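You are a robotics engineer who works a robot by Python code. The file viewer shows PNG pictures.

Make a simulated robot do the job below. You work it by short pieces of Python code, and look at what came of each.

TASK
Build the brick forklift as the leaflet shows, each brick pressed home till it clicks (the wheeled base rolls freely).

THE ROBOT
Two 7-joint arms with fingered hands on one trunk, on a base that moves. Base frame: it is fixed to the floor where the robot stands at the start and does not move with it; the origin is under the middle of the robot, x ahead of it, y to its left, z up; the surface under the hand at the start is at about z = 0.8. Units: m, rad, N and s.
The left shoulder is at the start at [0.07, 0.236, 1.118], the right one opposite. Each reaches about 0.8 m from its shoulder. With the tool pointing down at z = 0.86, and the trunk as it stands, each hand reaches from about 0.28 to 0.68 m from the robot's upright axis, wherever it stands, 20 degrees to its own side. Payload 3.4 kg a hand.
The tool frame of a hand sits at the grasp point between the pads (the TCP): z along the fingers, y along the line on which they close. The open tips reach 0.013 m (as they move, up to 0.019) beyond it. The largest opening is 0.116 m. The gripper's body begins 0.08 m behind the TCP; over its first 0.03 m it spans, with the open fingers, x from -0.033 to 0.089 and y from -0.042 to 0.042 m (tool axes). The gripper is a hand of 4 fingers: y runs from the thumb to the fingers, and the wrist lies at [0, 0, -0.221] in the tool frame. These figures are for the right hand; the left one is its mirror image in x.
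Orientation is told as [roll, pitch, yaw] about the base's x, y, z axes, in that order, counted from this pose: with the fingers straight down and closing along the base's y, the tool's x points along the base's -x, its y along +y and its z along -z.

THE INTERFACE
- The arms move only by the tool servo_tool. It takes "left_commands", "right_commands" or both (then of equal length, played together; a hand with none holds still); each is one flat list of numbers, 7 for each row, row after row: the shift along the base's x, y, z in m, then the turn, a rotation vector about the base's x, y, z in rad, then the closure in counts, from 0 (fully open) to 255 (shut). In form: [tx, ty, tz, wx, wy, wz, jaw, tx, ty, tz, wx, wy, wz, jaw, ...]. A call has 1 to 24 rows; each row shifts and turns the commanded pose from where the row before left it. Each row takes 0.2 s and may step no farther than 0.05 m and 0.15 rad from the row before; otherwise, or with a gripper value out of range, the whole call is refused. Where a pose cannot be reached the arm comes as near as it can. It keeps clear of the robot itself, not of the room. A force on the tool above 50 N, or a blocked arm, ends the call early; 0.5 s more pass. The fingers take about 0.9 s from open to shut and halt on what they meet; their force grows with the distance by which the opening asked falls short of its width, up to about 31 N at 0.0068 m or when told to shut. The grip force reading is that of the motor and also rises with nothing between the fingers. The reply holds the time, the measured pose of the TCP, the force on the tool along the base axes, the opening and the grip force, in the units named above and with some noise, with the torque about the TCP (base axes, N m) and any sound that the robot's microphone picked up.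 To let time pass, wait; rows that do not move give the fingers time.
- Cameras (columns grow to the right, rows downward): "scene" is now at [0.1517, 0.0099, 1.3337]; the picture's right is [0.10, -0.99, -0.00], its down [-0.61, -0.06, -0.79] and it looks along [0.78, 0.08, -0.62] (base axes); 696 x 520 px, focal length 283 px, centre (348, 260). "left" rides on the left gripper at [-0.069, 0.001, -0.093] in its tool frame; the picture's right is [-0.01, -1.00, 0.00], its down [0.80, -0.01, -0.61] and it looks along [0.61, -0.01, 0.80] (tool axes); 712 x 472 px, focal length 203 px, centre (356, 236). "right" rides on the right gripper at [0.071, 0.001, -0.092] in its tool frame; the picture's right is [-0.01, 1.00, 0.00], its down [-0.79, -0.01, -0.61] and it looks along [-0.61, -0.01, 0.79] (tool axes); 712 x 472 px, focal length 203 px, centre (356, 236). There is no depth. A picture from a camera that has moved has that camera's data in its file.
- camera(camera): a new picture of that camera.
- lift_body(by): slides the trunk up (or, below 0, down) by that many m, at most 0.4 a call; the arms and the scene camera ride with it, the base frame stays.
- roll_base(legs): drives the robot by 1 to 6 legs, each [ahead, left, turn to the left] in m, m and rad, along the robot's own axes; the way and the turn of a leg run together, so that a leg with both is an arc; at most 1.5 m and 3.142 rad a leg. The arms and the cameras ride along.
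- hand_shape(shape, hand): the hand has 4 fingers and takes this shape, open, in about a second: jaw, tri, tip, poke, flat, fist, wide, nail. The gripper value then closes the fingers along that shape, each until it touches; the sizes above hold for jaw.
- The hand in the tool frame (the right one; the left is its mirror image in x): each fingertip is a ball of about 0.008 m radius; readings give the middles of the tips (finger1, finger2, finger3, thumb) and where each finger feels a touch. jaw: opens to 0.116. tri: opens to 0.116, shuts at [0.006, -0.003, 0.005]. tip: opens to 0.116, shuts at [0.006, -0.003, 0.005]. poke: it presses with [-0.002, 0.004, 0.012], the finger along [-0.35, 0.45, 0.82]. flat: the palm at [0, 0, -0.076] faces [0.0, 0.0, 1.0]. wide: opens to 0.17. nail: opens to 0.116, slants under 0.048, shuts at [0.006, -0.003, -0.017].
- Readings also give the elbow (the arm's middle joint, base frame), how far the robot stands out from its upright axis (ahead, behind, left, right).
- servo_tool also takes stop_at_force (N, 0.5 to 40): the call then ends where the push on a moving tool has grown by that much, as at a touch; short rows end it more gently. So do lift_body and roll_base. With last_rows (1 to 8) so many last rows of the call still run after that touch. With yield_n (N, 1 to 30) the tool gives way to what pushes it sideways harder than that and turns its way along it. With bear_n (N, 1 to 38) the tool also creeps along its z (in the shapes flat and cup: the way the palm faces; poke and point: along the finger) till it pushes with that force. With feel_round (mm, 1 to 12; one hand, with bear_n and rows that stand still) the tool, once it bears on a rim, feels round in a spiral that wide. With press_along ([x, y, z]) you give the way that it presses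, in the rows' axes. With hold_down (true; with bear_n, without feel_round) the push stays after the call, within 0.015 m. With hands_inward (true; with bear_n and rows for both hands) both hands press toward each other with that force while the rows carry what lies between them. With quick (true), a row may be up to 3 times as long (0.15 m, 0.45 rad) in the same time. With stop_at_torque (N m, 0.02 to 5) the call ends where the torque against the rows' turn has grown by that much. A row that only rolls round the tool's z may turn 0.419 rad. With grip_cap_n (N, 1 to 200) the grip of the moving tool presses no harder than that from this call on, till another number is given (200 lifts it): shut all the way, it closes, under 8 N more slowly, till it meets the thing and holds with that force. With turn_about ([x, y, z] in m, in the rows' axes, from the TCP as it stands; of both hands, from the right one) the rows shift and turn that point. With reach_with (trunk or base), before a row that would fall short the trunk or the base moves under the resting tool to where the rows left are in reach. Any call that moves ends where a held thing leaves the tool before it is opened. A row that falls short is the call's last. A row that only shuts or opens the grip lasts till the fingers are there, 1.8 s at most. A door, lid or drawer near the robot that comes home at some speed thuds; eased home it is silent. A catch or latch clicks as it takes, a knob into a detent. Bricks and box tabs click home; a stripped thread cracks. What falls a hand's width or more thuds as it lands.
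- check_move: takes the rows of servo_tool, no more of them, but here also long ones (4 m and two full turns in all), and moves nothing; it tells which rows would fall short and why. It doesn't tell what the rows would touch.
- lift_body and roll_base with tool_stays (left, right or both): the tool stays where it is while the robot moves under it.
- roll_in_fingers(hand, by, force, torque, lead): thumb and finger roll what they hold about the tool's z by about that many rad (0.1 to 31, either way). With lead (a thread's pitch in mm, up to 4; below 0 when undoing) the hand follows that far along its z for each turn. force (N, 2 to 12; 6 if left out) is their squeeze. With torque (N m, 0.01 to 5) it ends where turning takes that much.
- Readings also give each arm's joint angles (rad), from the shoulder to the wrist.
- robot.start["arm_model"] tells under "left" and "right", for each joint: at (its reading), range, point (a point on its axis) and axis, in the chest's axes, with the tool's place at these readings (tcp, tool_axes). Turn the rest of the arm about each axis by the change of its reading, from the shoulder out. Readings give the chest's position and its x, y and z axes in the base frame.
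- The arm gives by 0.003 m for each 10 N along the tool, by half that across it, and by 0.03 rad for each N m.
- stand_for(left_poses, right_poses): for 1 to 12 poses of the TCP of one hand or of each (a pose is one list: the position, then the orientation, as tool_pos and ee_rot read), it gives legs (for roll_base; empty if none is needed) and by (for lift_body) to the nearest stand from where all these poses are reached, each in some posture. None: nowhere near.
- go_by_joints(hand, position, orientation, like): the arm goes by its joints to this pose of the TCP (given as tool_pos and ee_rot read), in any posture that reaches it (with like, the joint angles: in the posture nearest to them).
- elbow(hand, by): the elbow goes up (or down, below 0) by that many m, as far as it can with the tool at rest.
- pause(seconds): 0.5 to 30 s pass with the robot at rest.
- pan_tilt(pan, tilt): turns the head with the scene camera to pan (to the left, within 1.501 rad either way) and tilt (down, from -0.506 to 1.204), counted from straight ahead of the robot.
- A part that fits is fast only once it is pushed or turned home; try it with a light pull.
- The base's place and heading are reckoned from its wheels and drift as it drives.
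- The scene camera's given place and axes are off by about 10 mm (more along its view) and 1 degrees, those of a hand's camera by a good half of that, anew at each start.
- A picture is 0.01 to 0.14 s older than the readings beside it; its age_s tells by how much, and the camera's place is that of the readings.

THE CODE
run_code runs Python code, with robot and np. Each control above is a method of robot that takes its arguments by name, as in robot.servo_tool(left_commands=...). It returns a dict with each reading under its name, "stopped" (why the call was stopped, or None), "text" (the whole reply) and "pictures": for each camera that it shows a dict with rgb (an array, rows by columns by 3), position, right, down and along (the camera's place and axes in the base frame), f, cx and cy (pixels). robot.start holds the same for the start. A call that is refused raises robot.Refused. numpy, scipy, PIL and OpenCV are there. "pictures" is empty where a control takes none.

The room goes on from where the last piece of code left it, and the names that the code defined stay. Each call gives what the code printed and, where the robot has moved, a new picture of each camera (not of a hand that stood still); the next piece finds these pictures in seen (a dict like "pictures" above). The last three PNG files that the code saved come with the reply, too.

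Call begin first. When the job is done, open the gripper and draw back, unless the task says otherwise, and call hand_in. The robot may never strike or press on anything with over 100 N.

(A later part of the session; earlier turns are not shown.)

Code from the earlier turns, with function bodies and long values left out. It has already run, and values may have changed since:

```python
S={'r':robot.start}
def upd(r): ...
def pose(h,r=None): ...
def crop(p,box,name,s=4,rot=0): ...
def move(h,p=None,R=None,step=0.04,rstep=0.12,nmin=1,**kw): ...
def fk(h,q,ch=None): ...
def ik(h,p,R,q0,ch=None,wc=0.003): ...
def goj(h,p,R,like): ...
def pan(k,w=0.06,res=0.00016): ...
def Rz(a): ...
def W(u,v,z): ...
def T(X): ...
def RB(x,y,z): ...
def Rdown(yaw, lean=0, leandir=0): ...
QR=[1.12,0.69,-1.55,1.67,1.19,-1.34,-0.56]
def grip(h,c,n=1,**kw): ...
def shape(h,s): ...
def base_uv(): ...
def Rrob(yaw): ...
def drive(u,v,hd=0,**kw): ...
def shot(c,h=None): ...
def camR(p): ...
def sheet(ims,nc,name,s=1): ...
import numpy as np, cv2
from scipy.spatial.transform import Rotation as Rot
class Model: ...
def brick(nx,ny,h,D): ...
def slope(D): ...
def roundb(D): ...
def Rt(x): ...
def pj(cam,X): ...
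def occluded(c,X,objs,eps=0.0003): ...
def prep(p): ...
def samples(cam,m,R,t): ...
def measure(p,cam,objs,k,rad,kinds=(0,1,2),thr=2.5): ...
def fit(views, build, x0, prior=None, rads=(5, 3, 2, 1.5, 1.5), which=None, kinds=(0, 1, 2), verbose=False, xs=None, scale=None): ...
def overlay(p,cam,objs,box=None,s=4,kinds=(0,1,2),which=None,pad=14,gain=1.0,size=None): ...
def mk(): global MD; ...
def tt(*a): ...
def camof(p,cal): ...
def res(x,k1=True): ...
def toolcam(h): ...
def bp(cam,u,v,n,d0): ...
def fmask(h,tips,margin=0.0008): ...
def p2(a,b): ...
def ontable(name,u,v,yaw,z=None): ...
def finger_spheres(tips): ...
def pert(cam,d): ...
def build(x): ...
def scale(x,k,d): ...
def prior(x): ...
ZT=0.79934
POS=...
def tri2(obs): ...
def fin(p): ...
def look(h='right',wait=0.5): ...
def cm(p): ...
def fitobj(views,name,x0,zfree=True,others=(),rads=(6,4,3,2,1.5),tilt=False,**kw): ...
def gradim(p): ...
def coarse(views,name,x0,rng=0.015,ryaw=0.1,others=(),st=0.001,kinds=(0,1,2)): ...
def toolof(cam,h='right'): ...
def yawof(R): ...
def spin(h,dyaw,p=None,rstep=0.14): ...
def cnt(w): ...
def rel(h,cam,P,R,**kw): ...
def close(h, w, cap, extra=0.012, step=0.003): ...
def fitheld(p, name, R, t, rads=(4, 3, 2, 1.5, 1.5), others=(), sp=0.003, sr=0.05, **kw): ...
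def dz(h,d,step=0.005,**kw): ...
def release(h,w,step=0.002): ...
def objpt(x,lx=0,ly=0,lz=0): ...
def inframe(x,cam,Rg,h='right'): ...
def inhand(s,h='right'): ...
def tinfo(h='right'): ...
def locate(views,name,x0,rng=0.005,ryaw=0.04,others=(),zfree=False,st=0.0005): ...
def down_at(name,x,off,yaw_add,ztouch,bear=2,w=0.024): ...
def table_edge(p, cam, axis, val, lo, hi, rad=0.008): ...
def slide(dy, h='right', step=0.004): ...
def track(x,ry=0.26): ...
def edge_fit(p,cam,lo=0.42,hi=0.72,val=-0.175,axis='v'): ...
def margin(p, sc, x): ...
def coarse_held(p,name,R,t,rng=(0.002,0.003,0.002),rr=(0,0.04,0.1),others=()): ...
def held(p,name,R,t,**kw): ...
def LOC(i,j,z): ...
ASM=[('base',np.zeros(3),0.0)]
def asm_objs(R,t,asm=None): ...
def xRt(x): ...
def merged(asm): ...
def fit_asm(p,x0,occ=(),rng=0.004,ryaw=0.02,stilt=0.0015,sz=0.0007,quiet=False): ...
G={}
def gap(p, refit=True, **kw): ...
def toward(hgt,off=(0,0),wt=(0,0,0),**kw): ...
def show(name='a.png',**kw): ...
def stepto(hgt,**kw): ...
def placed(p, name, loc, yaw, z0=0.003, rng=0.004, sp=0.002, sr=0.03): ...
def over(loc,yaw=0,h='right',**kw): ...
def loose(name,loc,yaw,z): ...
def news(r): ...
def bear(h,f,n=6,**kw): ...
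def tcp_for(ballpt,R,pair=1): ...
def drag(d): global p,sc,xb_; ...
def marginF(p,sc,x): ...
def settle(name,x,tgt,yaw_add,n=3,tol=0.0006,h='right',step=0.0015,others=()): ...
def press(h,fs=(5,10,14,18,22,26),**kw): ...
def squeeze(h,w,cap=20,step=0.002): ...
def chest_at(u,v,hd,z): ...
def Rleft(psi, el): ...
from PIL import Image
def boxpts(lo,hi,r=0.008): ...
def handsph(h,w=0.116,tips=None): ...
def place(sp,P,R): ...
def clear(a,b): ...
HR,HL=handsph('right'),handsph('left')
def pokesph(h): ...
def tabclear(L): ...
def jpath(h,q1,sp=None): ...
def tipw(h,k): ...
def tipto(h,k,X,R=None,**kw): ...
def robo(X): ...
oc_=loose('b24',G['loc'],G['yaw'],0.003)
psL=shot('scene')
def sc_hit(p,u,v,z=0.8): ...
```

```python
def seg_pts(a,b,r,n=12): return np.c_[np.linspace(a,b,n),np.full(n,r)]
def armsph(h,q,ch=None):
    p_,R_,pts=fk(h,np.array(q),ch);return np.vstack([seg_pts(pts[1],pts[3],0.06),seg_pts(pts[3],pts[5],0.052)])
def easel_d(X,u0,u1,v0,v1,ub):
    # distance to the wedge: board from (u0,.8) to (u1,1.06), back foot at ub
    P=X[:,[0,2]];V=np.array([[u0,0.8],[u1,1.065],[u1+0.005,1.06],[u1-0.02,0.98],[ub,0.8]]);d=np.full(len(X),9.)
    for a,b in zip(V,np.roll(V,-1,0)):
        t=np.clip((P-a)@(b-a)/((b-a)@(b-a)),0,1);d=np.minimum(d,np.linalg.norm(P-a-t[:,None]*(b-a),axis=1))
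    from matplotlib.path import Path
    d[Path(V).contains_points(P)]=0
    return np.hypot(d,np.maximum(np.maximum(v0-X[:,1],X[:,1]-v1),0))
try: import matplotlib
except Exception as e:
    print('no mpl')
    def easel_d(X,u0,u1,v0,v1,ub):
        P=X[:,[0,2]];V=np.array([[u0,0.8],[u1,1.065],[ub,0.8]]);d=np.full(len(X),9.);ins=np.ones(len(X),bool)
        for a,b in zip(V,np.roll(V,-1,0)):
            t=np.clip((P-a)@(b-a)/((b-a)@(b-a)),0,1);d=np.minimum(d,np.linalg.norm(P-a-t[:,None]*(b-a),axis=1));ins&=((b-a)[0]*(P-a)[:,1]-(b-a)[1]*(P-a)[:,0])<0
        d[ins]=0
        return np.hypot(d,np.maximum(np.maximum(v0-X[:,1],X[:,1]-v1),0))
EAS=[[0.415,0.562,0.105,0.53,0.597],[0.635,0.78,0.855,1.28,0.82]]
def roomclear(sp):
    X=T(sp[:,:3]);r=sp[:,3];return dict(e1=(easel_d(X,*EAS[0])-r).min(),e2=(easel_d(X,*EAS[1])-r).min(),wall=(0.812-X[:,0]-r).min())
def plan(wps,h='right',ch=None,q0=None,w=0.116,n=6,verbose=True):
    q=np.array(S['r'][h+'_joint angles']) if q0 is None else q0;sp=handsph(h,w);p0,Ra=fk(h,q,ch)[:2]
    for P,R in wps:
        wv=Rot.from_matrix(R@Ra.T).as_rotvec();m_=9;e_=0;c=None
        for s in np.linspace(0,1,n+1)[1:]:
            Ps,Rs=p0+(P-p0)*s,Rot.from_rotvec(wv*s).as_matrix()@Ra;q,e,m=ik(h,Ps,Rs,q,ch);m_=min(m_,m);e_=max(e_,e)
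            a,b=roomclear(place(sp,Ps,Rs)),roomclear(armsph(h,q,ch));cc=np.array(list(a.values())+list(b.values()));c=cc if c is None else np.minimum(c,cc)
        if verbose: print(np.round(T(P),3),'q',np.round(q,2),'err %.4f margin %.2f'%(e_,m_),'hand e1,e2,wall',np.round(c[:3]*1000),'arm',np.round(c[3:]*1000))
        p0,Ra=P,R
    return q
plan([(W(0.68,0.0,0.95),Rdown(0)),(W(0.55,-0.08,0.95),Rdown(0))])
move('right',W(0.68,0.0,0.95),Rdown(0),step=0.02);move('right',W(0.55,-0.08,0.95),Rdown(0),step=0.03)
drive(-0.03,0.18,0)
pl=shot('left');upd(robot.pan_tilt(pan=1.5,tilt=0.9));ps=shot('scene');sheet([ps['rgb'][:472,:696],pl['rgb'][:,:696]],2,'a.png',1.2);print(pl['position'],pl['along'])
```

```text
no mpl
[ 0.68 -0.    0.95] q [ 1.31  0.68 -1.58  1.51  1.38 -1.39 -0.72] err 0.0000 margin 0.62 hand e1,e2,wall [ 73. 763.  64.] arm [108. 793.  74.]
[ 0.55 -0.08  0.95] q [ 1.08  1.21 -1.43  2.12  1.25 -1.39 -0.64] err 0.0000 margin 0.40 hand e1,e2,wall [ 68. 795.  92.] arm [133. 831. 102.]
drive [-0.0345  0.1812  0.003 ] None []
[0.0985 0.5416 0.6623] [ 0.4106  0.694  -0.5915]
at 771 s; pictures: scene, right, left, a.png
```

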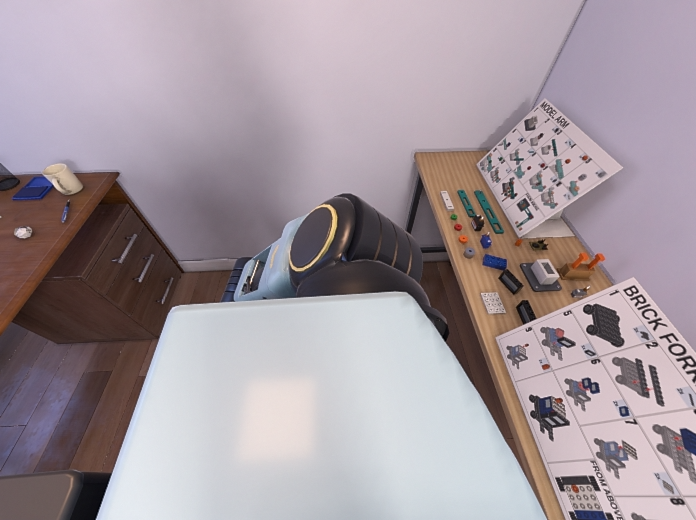

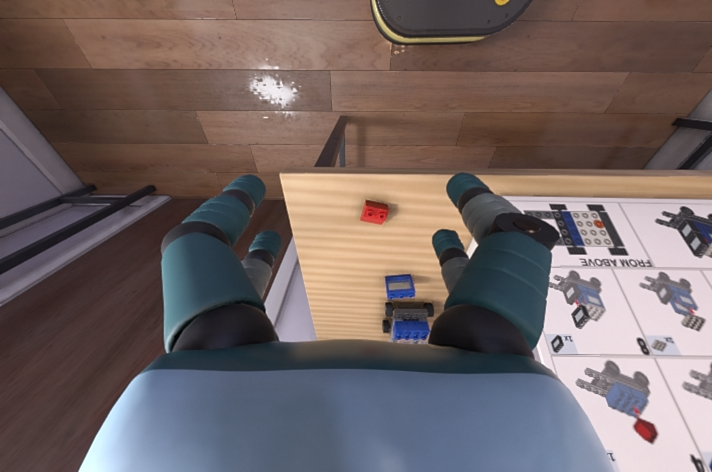

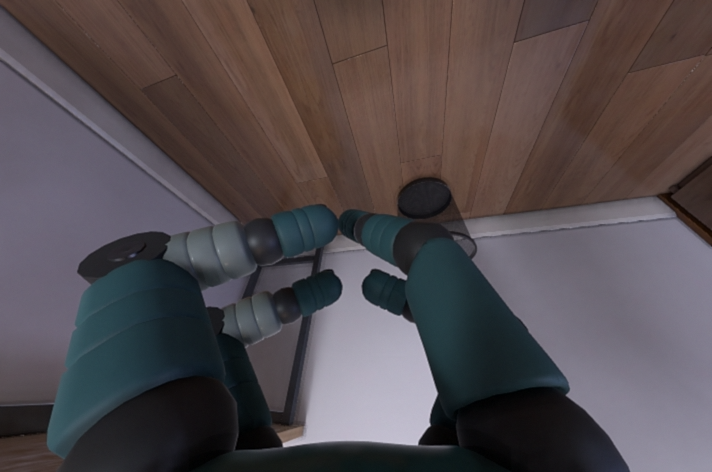

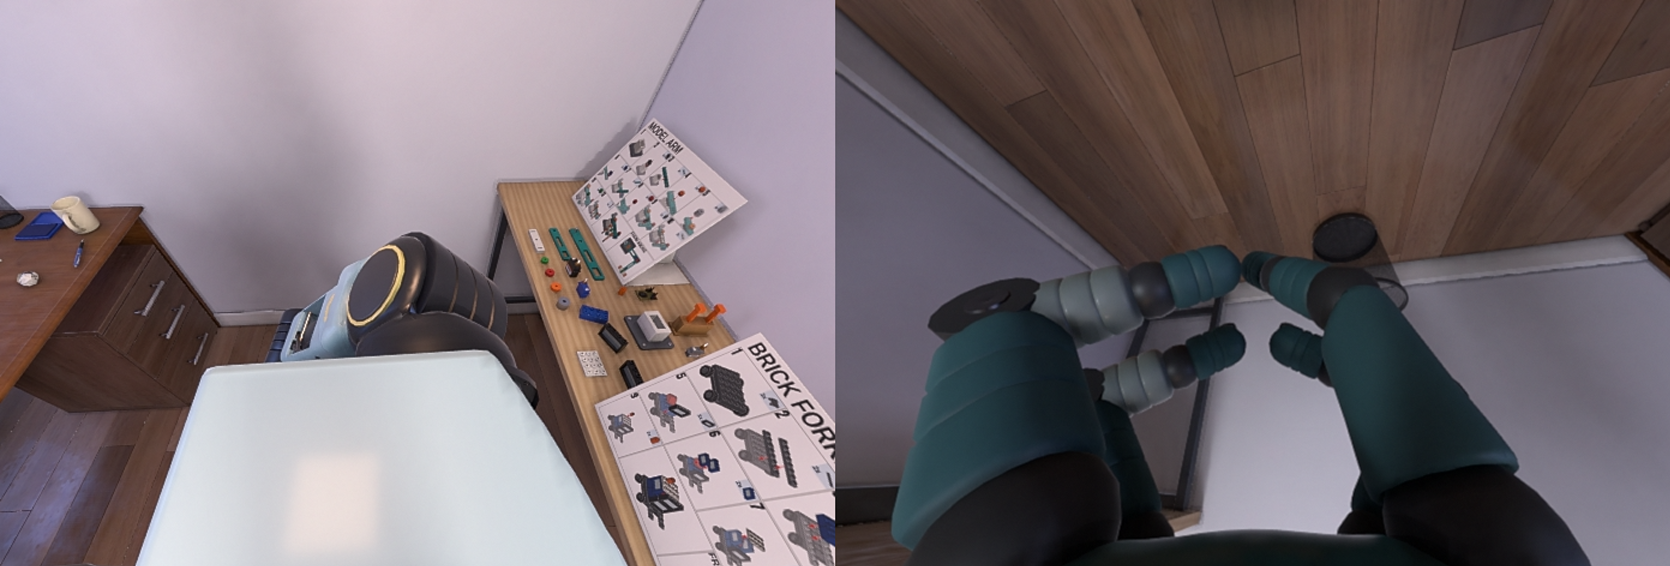

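```python
print('basket',sc_hit(pl,424,198,0),sc_hit(pl,424,178,0),sc_hit(pl,398,198,0),'desk',sc_hit(ps,180,270,0),sc_hit(ps,158,338,0),sc_hit(ps,2,330,0.75))
for st in [(0.10,0.72,0,1.29),(0.10,0.70,0.3,1.29),(0.05,0.72,0.2,1.29)]:
    ch=chest_at(*st);print(st)
    plan([(W(0.35,0.65,0.97),Rdown(0)),(W(0.46,0.70,0.95),Rdown(0)),(W(0.5,0.755,0.82),Rdown(1.0)),(W(0.52,0.61,0.84),Rdown(1.57)),(W(0.6,0.82,0.82),Rdown(0))],ch=ch,q0=ik('right',W(0.35,0.65,0.97),Rdown(0),np.array(QR),ch)[0])
```

```text
basket [-0.0877  1.2013 -0.    ] [-0.0902  1.0949  0.    ] [0.0192 1.1763 0.    ] desk [-0.9924  1.4328  0.    ] [-0.9752  0.9669  0.    ] [-0.9097  0.6665  0.75  ]
(0.1, 0.72, 0, 1.29)
[0.35 0.65 0.97] q [ 1.43  0.58 -1.86  2.4   1.22 -1.41  0.29] err 0.0001 margin 0.12 hand e1,e2,wall [124. 334. 400.] arm [179. 431. 343.]
[0.46 0.7  0.95] q [ 1.38  0.4  -1.76  1.91  1.31 -1.39 -0.02] err 0.0000 margin 0.19 hand e1,e2,wall [ 92. 217. 290.] arm [131. 314. 300.]
[0.5   0.755 0.82 ] q [ 0.94  0.1  -1.59  1.3   0.98 -1.33 -1.3 ] err 0.0000 margin 0.51 hand e1,e2,wall [105. 131. 238.] arm [ 88. 203. 260.]
[0.52 0.61 0.84] q [ 1.03  0.57 -1.62  1.63  1.08 -1.27 -2.  ] err 0.0000 margin 0.59 hand e1,e2,wall [ -8. 145. 218.] arm [ 23. 212. 240.]
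[0.6  0.82 0.82] q [ 1.04 -0.4  -1.56  0.36  1.18 -1.16 -0.74] err 0.0189 margin 0.00 hand e1,e2,wall [ 25.  13. 150.] arm [ 31. 119. 173.]
(0.1, 0.7, 0.3, 1.29)
[0.35 0.65 0.97] q [ 1.38  0.78 -1.88  2.51  1.15 -1.44  0.51] err 0.0149 margin 0.00 hand e1,e2,wall [121. 324. 393.] arm [127. 415. 267.]
[0.46 0.7  0.95] q [ 1.31  0.74 -1.72  2.15  1.23 -1.41  0.18] err 0.0004 margin 0.00 hand e1,e2,wall [ 92. 217. 290.] arm [111. 314. 265.]
[0.5   0.755 0.82 ] q [ 0.92  0.45 -1.56  1.58  0.97 -1.32 -1.06] err 0.0000 margin 0.44 hand e1,e2,wall [105. 131. 238.] arm [ 50. 203. 260.]
[0.52 0.61 0.84] q [ 0.85  0.94 -1.48  1.9   1.   -1.25 -1.81] err 0.0000 margin 0.61 hand e1,e2,wall [ -8. 145. 218.] arm [ 15. 212. 240.]
[0.6  0.82 0.82] q [ 1.    0.07 -1.45  0.86  1.08 -1.27 -0.44] err 0.0000 margin 0.47 hand e1,e2,wall [ 25.  13. 150.] arm [ 18.  99. 160.]
(0.05, 0.72, 0.2, 1.29)
[0.35 0.65 0.97] q [ 1.32  0.88 -1.75  2.43  1.19 -1.45  0.21] err 0.0001 margin 0.09 hand e1,e2,wall [124. 334. 400.] arm [185. 431. 364.]
[0.46 0.7  0.95] q [ 1.33  0.66 -1.69  1.94  1.3  -1.39 -0.06] err 0.0001 margin 0.16 hand e1,e2,wall [ 92. 217. 290.] arm [133. 314. 300.]
[0.5   0.755 0.82 ] q [ 0.96  0.33 -1.53  1.34  1.03 -1.3  -1.29] err 0.0000 margin 0.63 hand e1,e2,wall [105. 131. 238.] arm [ 91. 203. 260.]
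[0.52 0.61 0.84] q [ 0.98  0.79 -1.52  1.64  1.12 -1.24 -2.02] err 0.0000 margin 0.72 hand e1,e2,wall [ -8. 145. 218.] arm [ 25. 212. 240.]
[0.6  0.82 0.82] q [ 1.06 -0.28 -1.3   0.21  1.05 -1.16 -0.84] err 0.0117 margin 0.12 hand e1,e2,wall [ 25.  13. 150.] arm [ 34. 112. 171.]
at 771 s; pictures: none, as the robot has not moved
```

```python
upd(robot.pan_tilt(pan=-0.1,tilt=0.85))
print(roomclear(place(HR,*pose('right'))))
drive(-0.035,0.70,0)
move('right',W(0.36,0.62,0.95),Rdown(0),step=0.03)
move('right',W(0.45,0.68,0.95),Rdown(0),step=0.03)
drive(0.06,0.72,0.2,tool_stays='right');print(T(pose('right')[0]),S['r']['right_joint angles'],S['r']['chest position'])
grip('right',0,n=3)
V=[]
for P,yw in [((0.50,0.68,0.93),0),((0.56,0.72,0.93),0)]:
    plan([(W(*P),Rdown(yw))]);move('right',W(*P),Rdown(yw),step=0.02);V.append(look('right'))
for i,p in enumerate(V): crop(p,(100,0,612,340),'ab'[i]+'.png',2.6)
```

```text
{'e1': np.float64(0.15665068509038538), 'e2': np.float64(0.9125524327021468), 'wall': np.float64(0.4035398071117105)}
drive [-0.0369  0.7149 -0.002 ] None []
drive [0.0593 0.716  0.206 ] None []
[0.4541 0.6824 0.9485] [0.761, 0.661, -1.112, 2.046, 0.972, -1.742, -0.188] [0.2089, 0.6885, 1.2897]
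[0.5  0.68 0.93] q [ 1.25  0.69 -1.64  1.84  1.26 -1.38 -0.18] err 0.0000 margin 0.50 hand e1,e2,wall [ 76. 187. 250.] arm [ 99. 284. 260.]
[0.56 0.72 0.93] q [ 1.28  0.48 -1.61  1.49  1.33 -1.38 -0.33] err 0.0000 margin 0.63 hand e1,e2,wall [ 81. 121. 190.] arm [ 93. 219. 200.]
at 788 s; pictures: scene, right, left, a.png, b.png
```

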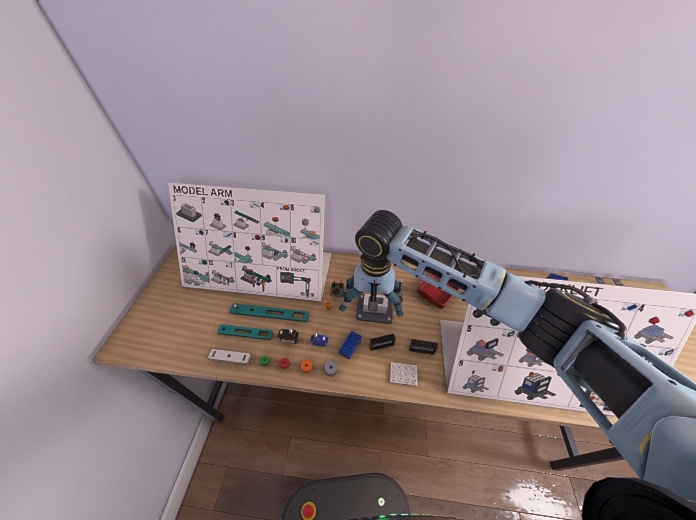

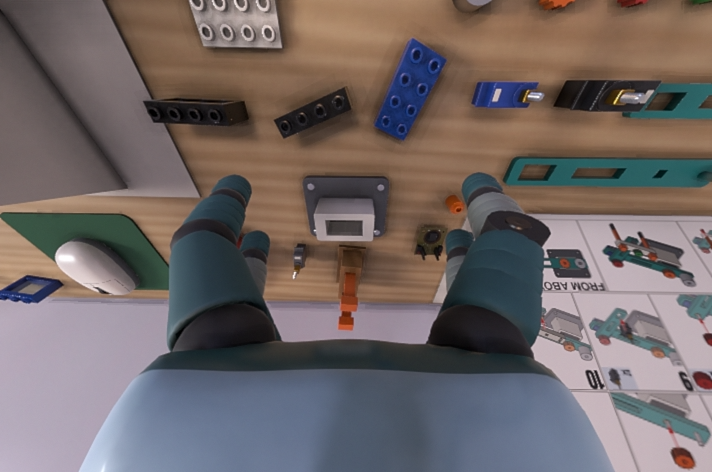

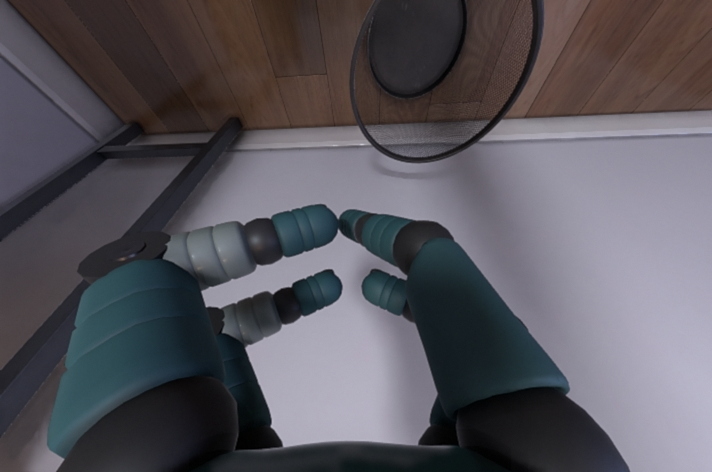

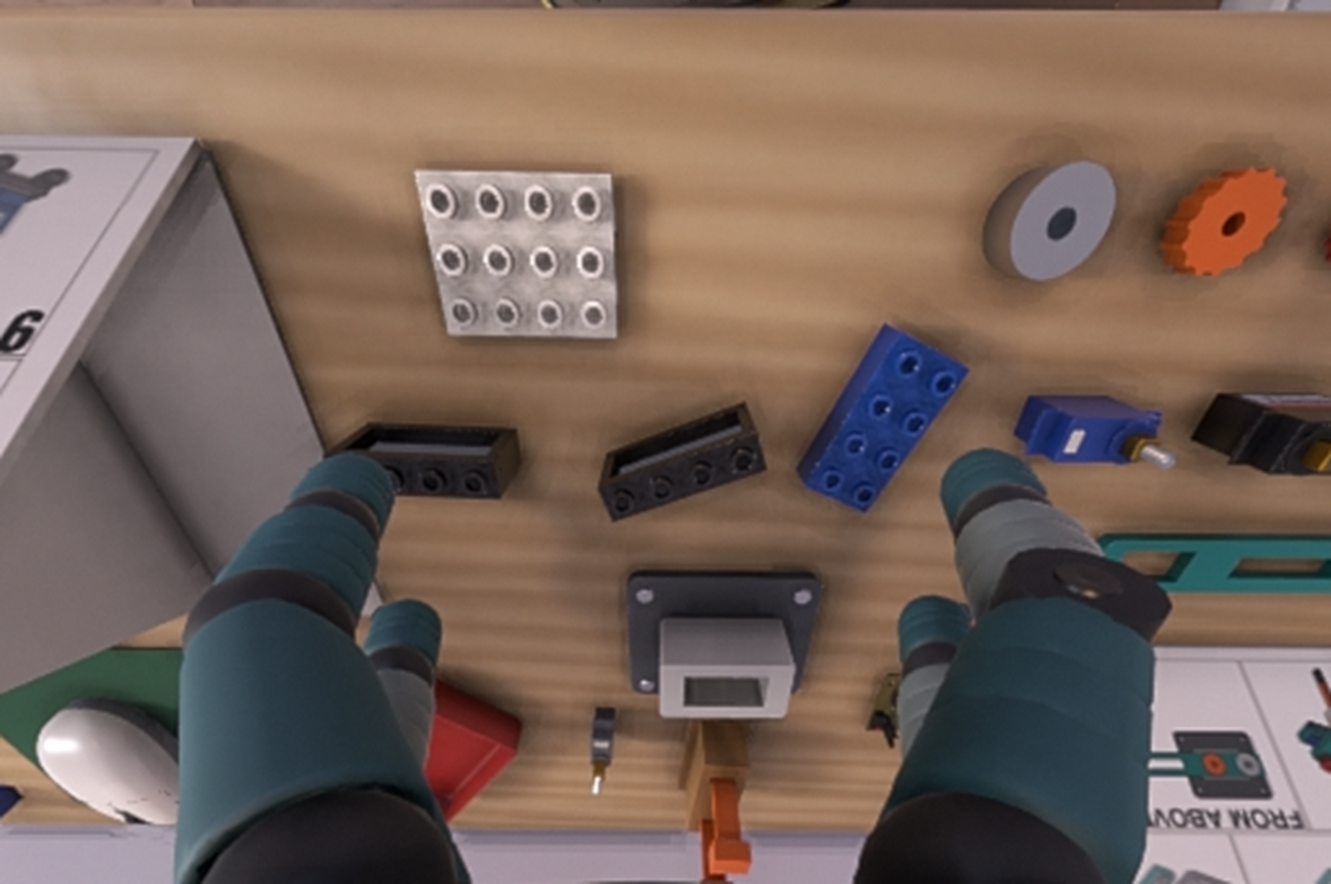

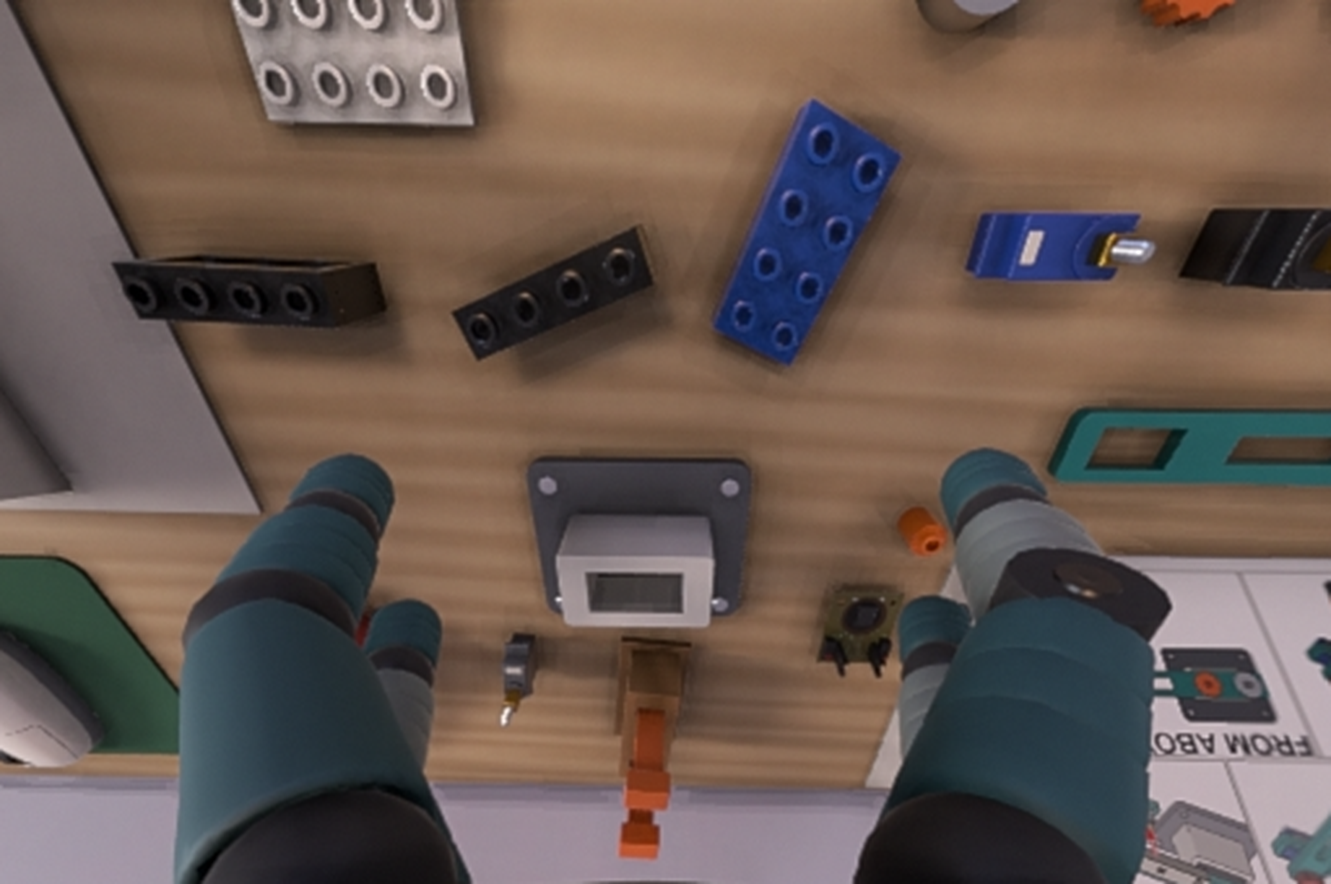

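```python
def px(a,b): return (100+a/2.6-0.3,b/2.6-0.3)
def at(i,a,b,z): return T(bp(cm(V[i]),*px(a,b),(0,0,1),z))
def guess(i,a,b,z):
    A,B=at(i,*a,z),at(i,*b,z);c=(A+B)/2;return np.array([c[0],c[1],np.arctan2(*(B-A)[1::-1]),ZT])
g_={'b24b':('b24',guess(1,(763,325),(845,157),0.823)),'w1':('win4',guess(1,(482,330),(620,265),0.8425)),'w2':('win4',guess(1,(141,294),(298,300),0.8425)),'roof':('roof',guess(0,(452,260),(590,262),0.8105))}
for k,(n,x0) in g_.items():
    print(k,np.round(x0,3),np.round(MD[n].X.max(0),4));
    if n=='roof' and MD[n].X[:,0].max()<MD[n].X[:,1].max(): x0[2]-=np.pi/2
    POS[k],sc=locate(V,n,x0,rng=0.005,ryaw=0.06,st=0.001)
c=at(1,931,546,0.823);POS['rnd'],sc=locate(V[1:],'rnd',np.array([c[0],c[1],0,ZT]),rng=0.004,ryaw=0)
for n,(i,a,b,z) in dict(base_fr=(1,530,458,.805),base_fl=(1,750,460,.805),base_bl=(1,742,618,.805),servo_r1=(1,968,275,.8),servo_r2=(1,975,213,.8),disc=(0,985,250,.8),disc2=(0,1030,280,.815),beam=(1,1050,475,.803),pcb1=(1,830,585,.802),pcb2=(1,900,585,.802),e2=(1,965,555,.8),e2b=(1,868,787,.8),e1a=(0,200,143,.8),e1b=(1,260,512,.8),edge1=(0,300,10,.8),edge2=(0,1000,12,.8)).items(): print(n,np.round(at(i,a,b,z),3))
print('white box top',tri2([(cm(V[0]),px(660,665)),(cm(V[1]),px(557,563))]),tri2([(cm(V[0]),px(790,717)),(cm(V[1]),px(712,625))]))
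print('servo tip',tri2([(cm(V[0]),px(1165,460)),(cm(V[1]),px(1146,250))]))
print('grip tip',tri2([(cm(V[0]),px(730,860)),(cm(V[1]),px(648,795))]))
```

```text
b24b [0.505 0.762 2.718 0.799] [0.0317 0.0157 0.0237]
b24 u,v,yaw,z [0.5046 0.763  2.7207 0.7993] tilt [ 0.0001 -0.    ] n 567 med 0.25 inl 0.86
w1 [0.515 0.684 1.927 0.799] [0.0317 0.0078 0.0429]
win4 u,v,yaw,z [0.5155 0.6839 1.9129 0.7993] tilt [0. 0.] n 494 med 0.11 inl 0.90
w2 [0.514 0.583 1.526 0.799] [0.0317 0.0078 0.0429]
win4 u,v,yaw,z [0.5139 0.5821 1.5204 0.7993] tilt [-0. -0.] n 445 med 0.23 inl 0.90
roof [0.447 0.629 1.546 0.799] [0.0237 0.0317 0.0109]
roof u,v,yaw,z [ 0.4475  0.6288 -0.0293  0.7993] tilt [-0.  0.] n 552 med 0.21 inl 0.92
rnd u,v,yaw,z [ 0.6134  0.8353 59.8165  0.7993] tilt [0. 0.] n 78 med 6.37 inl 0.00
base_fr [0.579 0.659 0.805]
base_fl [0.581 0.755 0.805]
base_bl [0.668 0.758 0.805]
servo_r1 [0.515 0.828 0.8  ]
servo_r2 [0.497 0.825 0.8  ]
disc [0.447 0.792 0.8  ]
disc2 [0.455 0.803 0.815]
beam [0.59  0.887 0.803]
pcb1 [0.649 0.802 0.802]
pcb2 [0.649 0.837 0.802]
e2 [0.632 0.866 0.8  ]
e2b [0.826 0.86  0.8  ]
e1a [0.415 0.528 0.8  ]
e1b [0.607 0.523 0.8  ]
edge1 [0.386 0.573 0.8  ]
edge2 [0.39  0.777 0.8  ]
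white box top (array([0.6101, 0.6737, 0.8403]), [array([-0.6,  0.7]), array([ 0.8, -0.8])]) (array([0.6354, 0.7383, 0.8507]), [array([-0.4,  0.3]), array([ 0.5, -0.4])])
servo tip (array([0.5051, 0.8519, 0.8491]), [array([ 0.2, -0. ]), array([-0.3,  0.1])])
grip tip (array([0.7058, 0.7099, 0.8867]), [array([-0.2,  0.3]), array([ 0.2, -0.3])])
at 788 s; pictures: none, as the robot has not moved
```

```python
x=POS['b24b'].copy();Rg=Rdown(x[2]-np.pi/2)
plan([(objpt(x,0,-0.019,0.08),Rg),(objpt(x,0,-0.019,0.018),Rg)],w=0.076)
grip('right',cnt(0.074),n=3,grip_cap_n=10)
move('right',objpt(x,0,-0.019,0.085),Rg,step=0.02)
p=look('right');x,sc=locate([p],'b24',x,rng=0.006,ryaw=0.04)
p,x,sc=settle('b24',x,(0,-0.019,0.05),-np.pi/2,step=0.006);POS['b24b']=x
c=cm(p);Pt=objpt(x,0,-0.019,0.018);im=cv2.resize(p['rgb'][60:330,156:556],None,fx=3,fy=3,interpolation=cv2.INTER_CUBIC)
for sx in (1,-1):
    for yy in np.linspace(-0.045,0.045,7):
        X=Pt+Rdown(x[2]-np.pi/2)@np.array([0.019*sx,yy,0.005]);uv=pj(c,X);cv2.circle(im,(int((uv[0]-156+.5)*3),int((uv[1]-60+.5)*3)),int(3*0.008*c[2]/((X-c[1])@c[0])[2]),(255,255,0),1)
Image.fromarray(im).save('a.png')
```

```text
[0.512 0.78  0.879] q [ 1.14  0.3  -1.61  1.41  1.19 -1.35 -1.35] err 0.0000 margin 0.64 hand e1,e2,wall [130. 117. 197.] arm [ 94. 211. 210.]
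[0.512 0.78  0.817] q [ 0.96  0.23 -1.53  1.23  1.04 -1.29 -1.45] err 0.0000 margin 0.63 hand e1,e2,wall [163.  98. 229.] arm [ 93. 182. 248.]
b24 u,v,yaw,z [0.5047 0.7626 2.7189 0.7993] tilt [ 0. -0.] n 278 med 0.24 inl 0.94
b24 u,v,yaw,z [0.5047 0.7626 2.7169 0.7993] tilt [ 0. -0.] n 278 med 0.22 inl 0.95
tool in obj frame [ -0.3701 -18.003   84.9762] [-0.0046  0.0019  0.0016]
b24 u,v,yaw,z [0.5054 0.7624 2.7247 0.7993] tilt [ 0. -0.] n 277 med 0.23 inl 0.86
tool in obj frame [  0.2929 -18.7056  50.5496] [ 0.0031  0.0033 -0.0049]
at 796 s; pictures: scene, right, a.png
```

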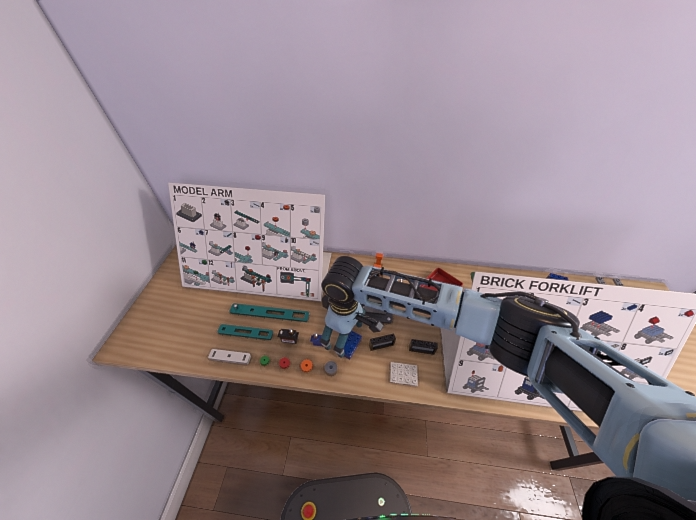

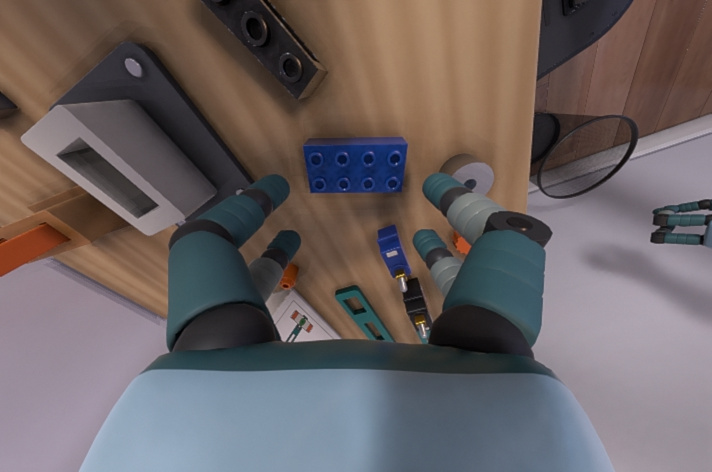

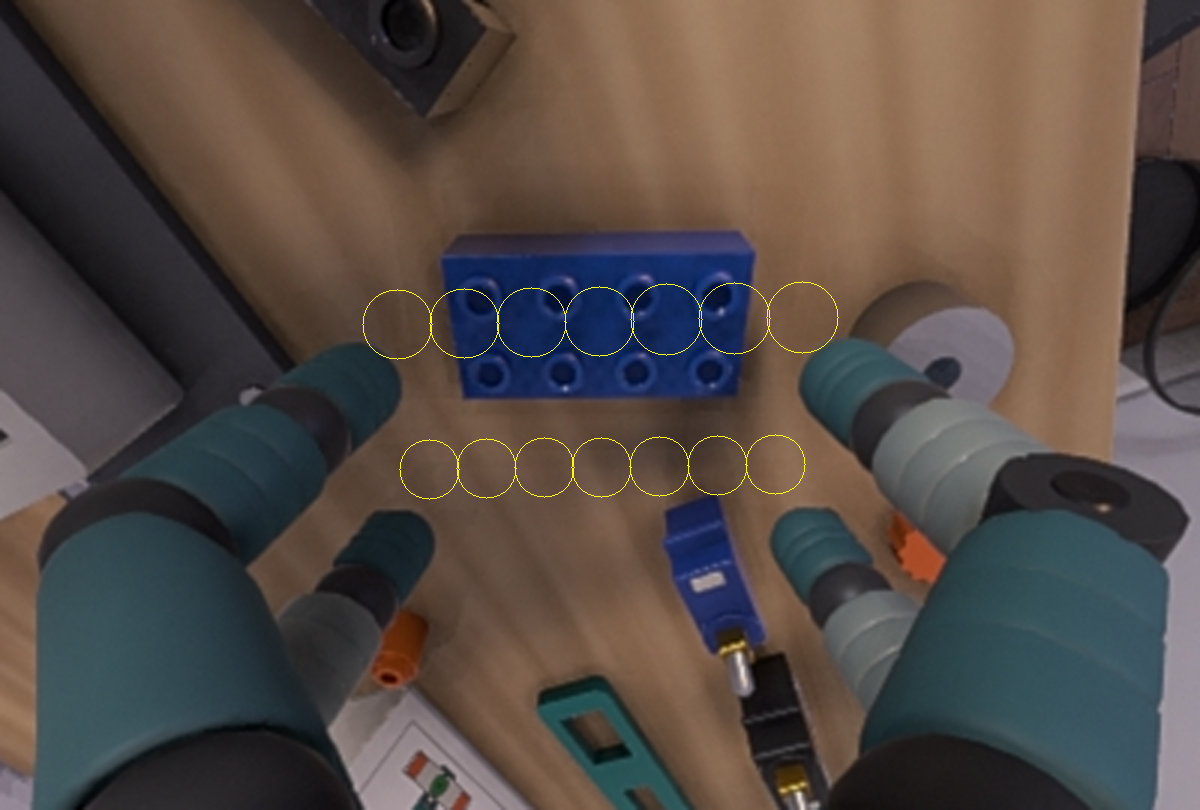

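```python
Rg=Rdown(x[2]-np.pi/2)
for nm,(a,b) in dict(bottom=(718,497),ear=(727,531),ear2=(665,545),top=(735,560)).items():
    print(nm,[(z,np.round(1000*Rg.T@(bp(c,156+a/3-.33,60+b/3-.33,(0,0,1),z)-Pt),1)[:2]) for z in (0.8,0.815,0.825,0.835)])
crop(V[1],(460,65,560,125),'a.png',10);crop(V[0],(480,135,570,195),'b.png',10);crop(p,(365,215,425,305),'c.png',10)
```

```text
bottom [(0.8, array([-37.5,  33.9])), (0.815, array([-27.2,  30.6])), (0.825, array([-20.3,  28.5])), (0.835, array([-13.4,  26.3]))]
ear [(0.8, array([-50.2,  37.9])), (0.815, array([-38.6,  34.2])), (0.825, array([-30.8,  31.8])), (0.835, array([-23. ,  29.4]))]
ear2 [(0.8, array([-55.5,  19.2])), (0.815, array([-43.3,  17.4])), (0.825, array([-35.2,  16.3])), (0.835, array([-27. ,  15.1]))]
top [(0.8, array([-61.9,  41.7])), (0.815, array([-49.1,  37.6])), (0.825, array([-40.5,  35. ])), (0.835, array([-32. ,  32.3]))]
at 796 s; pictures: a.png, b.png, c.png
```

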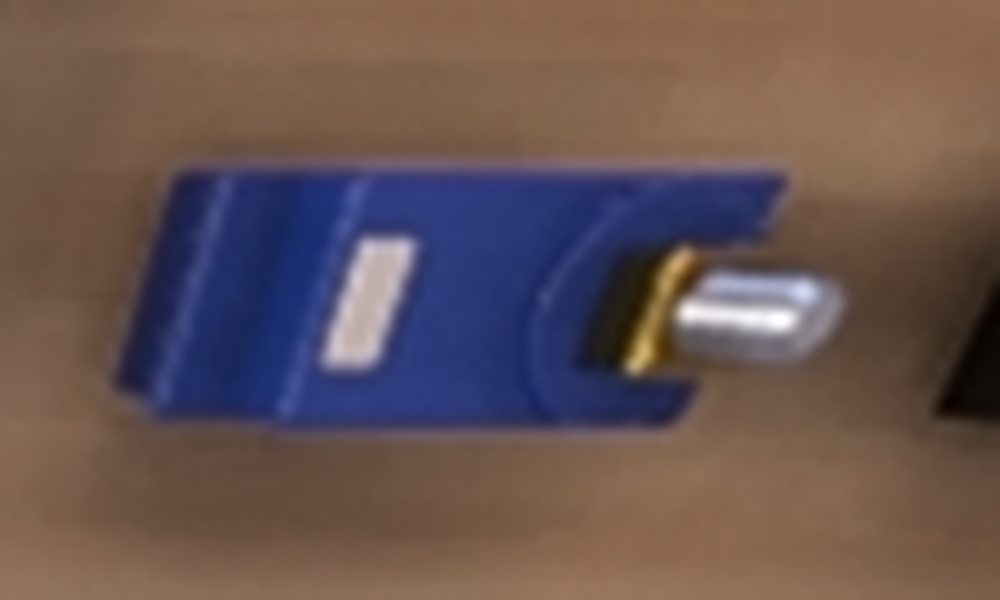

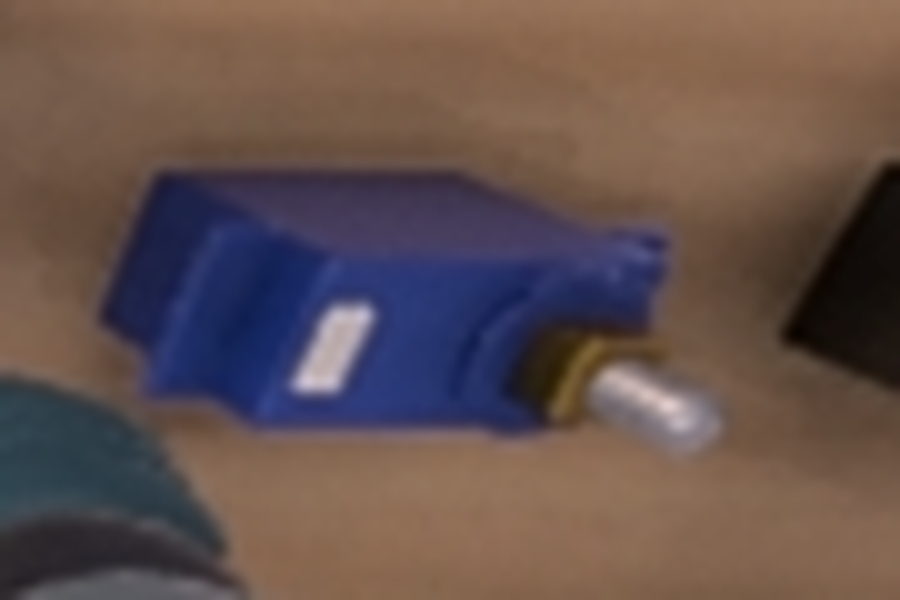

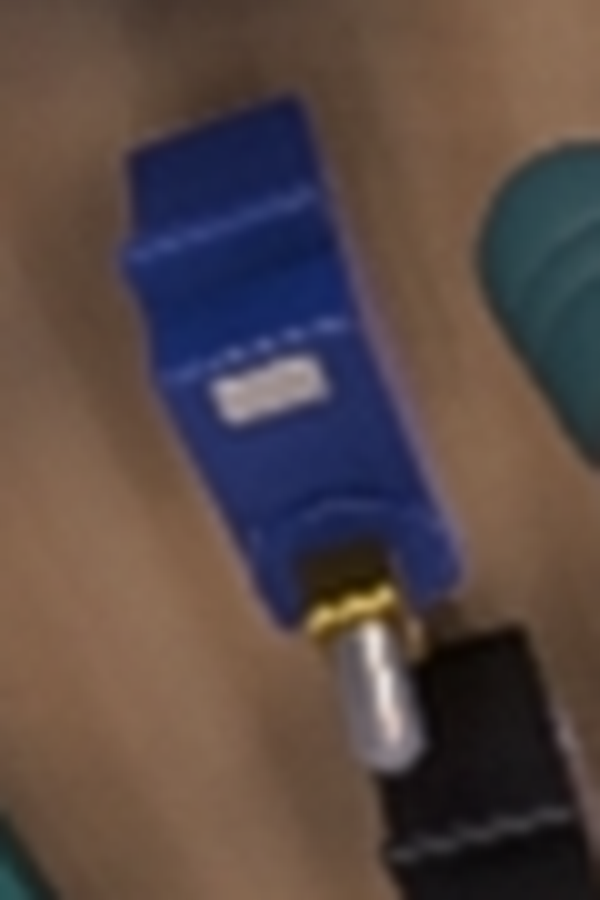

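```python
print(tri2([(cm(V[1]),(482,82.5)),(cm(V[0]),(501,156.7)),(c,(396.5,233.5))]))
p,x,sc=settle('b24',x,(0,-0.0183,0.0182),-np.pi/2,step=0.004);POS['b24b']=x
Rh0,th0=inhand(sc[0]);print(th0);tinfo()
squeeze('right',0.066,cap=3)
grip('right',255,n=10,grip_cap_n=3);tinfo()
dz('right',0.012,step=0.003);tinfo()
p=look('right');Rh,th,s=held(p,'b24',Rh0,th0);Image.fromarray(overlay(p,*s,size=(1200,900),gain=1.3,pad=40)).save('a.png')
```

```text
(array([0.4971, 0.8237, 0.817 ]), [array([ 0.8, -0.2]), array([-0.8,  0.4]), array([ 0.3, -0.1])])
b24 u,v,yaw,z [0.5054 0.7624 2.7251 0.7993] tilt [ 0. -0.] n 278 med 0.24 inl 0.86
tool in obj frame [  0.2202 -18.6759  50.5677] [ 0.003   0.0033 -0.0054]
b24 u,v,yaw,z [0.5062 0.7624 2.7253 0.7993] tilt [ 0. -0.] n 270 med 0.42 inl 0.71
tool in obj frame [  1.5721 -18.917   17.3864] [ 0.0002 -0.0041 -0.005 ]
b24 u,v,yaw,z [0.505  0.7622 2.7219 0.7993] tilt [ 0.0001 -0.    ] n 273 med 0.28 inl 0.90
tool in obj frame [ -0.4664 -18.1163  19.5434] [-0.0013 -0.0012  0.0072]
b24 u,v,yaw,z [0.5051 0.7624 2.7232 0.7993] tilt [ 0. -0.] n 274 med 0.26 inl 0.84
tool in obj frame [ -0.3341 -17.9838  17.5339] [-0.0009  0.0082 -0.0037]
[0.0179 0.0002 0.0176]
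w 0.0736 gf 0.0 F [-0.37, 0.25, -0.22] M [0.04, -0.01, 0.01] z 0.8164
  tips [[0.019, 0.0449, 0.0046], [-0.0183, 0.0453, 0.0056], [-0.0194, -0.0452, 0.0052], [0.019, -0.0454, 0.0054]]
  touch None
w 0.0664 gf 0.0 F [0.01, -0.22, 0.01] M [0.02, 0.0, -0.02] z 0.8164
  tips [[0.0191, 0.0414, 0.0051], [-0.0184, 0.041, 0.0052], [-0.0189, -0.041, 0.0056], [0.0193, -0.0413, 0.0054]]
  touch None
w 0.038 gf 2.7 F [-0.07, 0.16, -0.05] M [-0.02, 0.05, -0.02] z 0.8164
  tips [[0.0188, 0.0392, 0.0047], [-0.0195, 0.006, 0.0044], [-0.0187, -0.0071, 0.0059], [0.0187, -0.0386, 0.0045]]
  touch [[0.0191, 0.0323, 0.0045], None, None, [0.0189, -0.0313, 0.0057]]
w 0.0376 gf 3.6 F [-0.1, 0.6, -0.3] M [0.0, 0.02, 0.0] z 0.8288
  tips [[0.0188, 0.0392, 0.0047], [-0.0195, 0.006, 0.0044], [-0.0187, -0.0071, 0.0059], [0.0195, -0.0369, 0.0058]]
  touch [[0.0191, 0.0325, 0.0053], None, None, [0.0191, -0.0303, 0.0049]]
held b24 t [17.4088  0.6461 18.3267] rot vs guess [ 0.0018 -0.0153  0.0027] sd [0.133  0.1301 0.2176 7.3797 6.2839 3.7117] n 244 med 0.23 inl 0.89
   rot in hand vs ref [ 0.0018 -0.0153  0.0027]
at 807 s; pictures: scene, right, a.png
```

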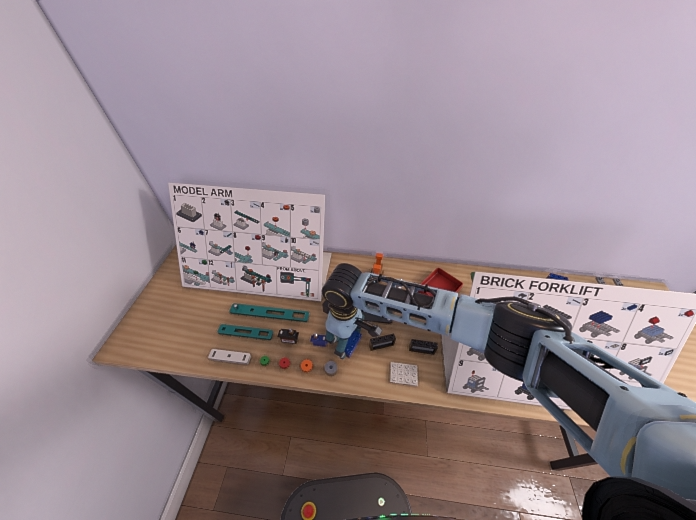

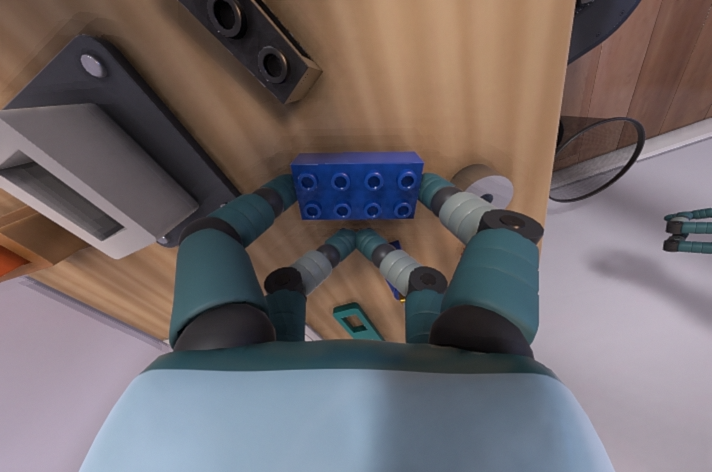

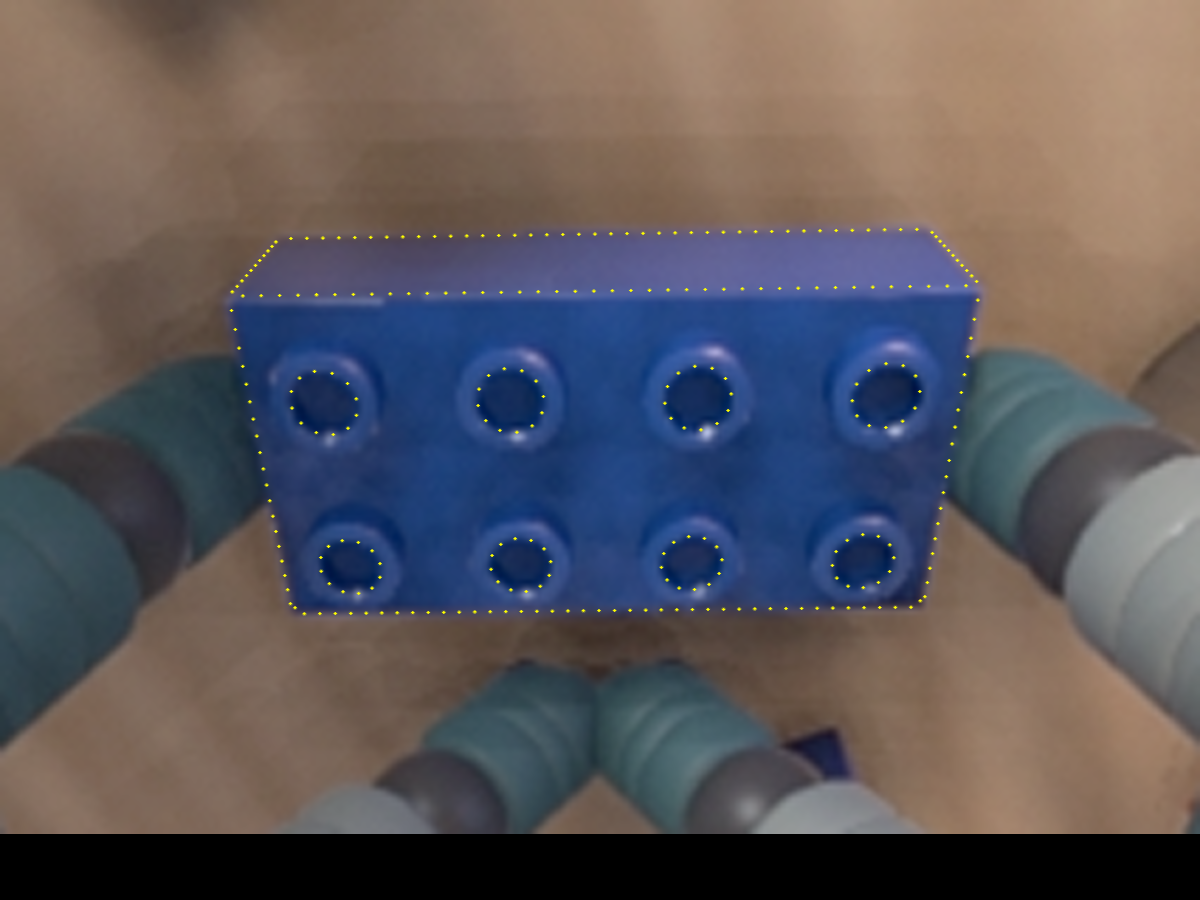

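```python
def go_right(z=0.95,yaw=0):
    P=T(pose('right')[0]);move('right',W(P[0],P[1],max(P[2],0.92)),step=0.012)
    move('right',W(0.45,0.68,z),Rdown(yaw),step=0.015,rstep=0.08)
    drive(-0.035,0.715,0,tool_stays='right')
    move('right',W(0.35,0.62,z),Rdown(yaw),step=0.02);move('right',W(0.345,0.45,z),Rdown(yaw),step=0.02)
    print(roomclear(place(HR,*pose('right'))),S['r'].get('right_touch'))
    drive(-0.035,0.18,0);drive(0.17,0.18,0);print(T(pose('right')[0]),S['r']['right_joint angles'])
def go_left(z=0.95):
    P=T(pose('right')[0]);move('right',W(P[0],P[1],max(P[2],z)),step=0.02)
    move('right',W(0.55,-0.08,z),Rdown(0),step=0.03);drive(-0.035,0.18,0);drive(-0.035,0.70,0)
    move('right',W(0.36,0.62,z),Rdown(0),step=0.03);move('right',W(0.45,0.68,z),Rdown(0),step=0.03)
    drive(0.06,0.72,0.2,tool_stays='right');print(T(pose('right')[0]),S['r']['right_joint angles'],S['r']['chest position'])
go_right();tinfo()
p=look('right');Rh,th,s=held(p,'b24',Rh,th)
G.update(name='b24',Rh=Rh,th=th,Rh0=Rh,th0=th,loc=LOC(3.5,1.5,0.0064),yaw=np.pi/2,h='right')
move('right',W(0.66,0.015,0.93),Rdown(-0.013),step=0.02)
move('right',W(0.715,0.022,0.905),Rdown(-0.013),step=0.012)
e,w=gap(look('right'),rng=0.008);show()
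```

```text
drive [-0.0343  0.7138  0.004 ] None []
{'e1': np.float64(0.10582096436076084), 'e2': np.float64(0.4488563358622504), 'wall': np.float64(0.4044752371596481)} [[0.0185, 0.0328, 0.0047], None, None, [0.0191, -0.0306, 0.005]]
drive [-0.04    0.1697 -0.006 ] None []
drive [ 0.1692  0.1825 -0.006 ] None []
[ 0.5518 -0.0892  0.9476] [0.648, 1.152, -0.955, 2.115, 1.157, -1.534, -0.71]
w 0.0373 gf 2.5 F [0.0, -0.6, -0.6] M [0.01, -0.01, 0.02] z 0.9476
  tips [[0.0188, 0.0392, 0.0047], [-0.0195, 0.006, 0.0044], [-0.0187, -0.0071, 0.0059], [0.0195, -0.0369, 0.0058]]
  touch [[0.0187, 0.0329, 0.005], None, None, [0.0187, -0.0309, 0.0046]]
held b24 t [17.3606  0.6169 18.4489] rot vs guess [-0.0019 -0.0151 -0.0011] sd [0.1289 0.1261 0.2078 7.3182 5.5268 3.4358] n 250 med 0.18 inl 0.96
   rot in hand vs ref [-0.0019  0.0049 -0.0012]
held b24 t [17.349   0.6272 18.4377] rot vs guess [-0.0012  0.0016 -0.0004] sd [0.1212 0.1087 0.2028 5.778  5.0622 3.2199] n 250 med 0.20 inl 0.95
asm [ 0.6802  0.0186 -0.0198  0.8213 -0.     -0.0002] n 576 med 0.26 inl 0.85
  GAP mm [ 1.76  3.97 50.19] rot [-0.0024 -0.0143  0.0055]
at 832 s; pictures: scene, right, left, a.png
```

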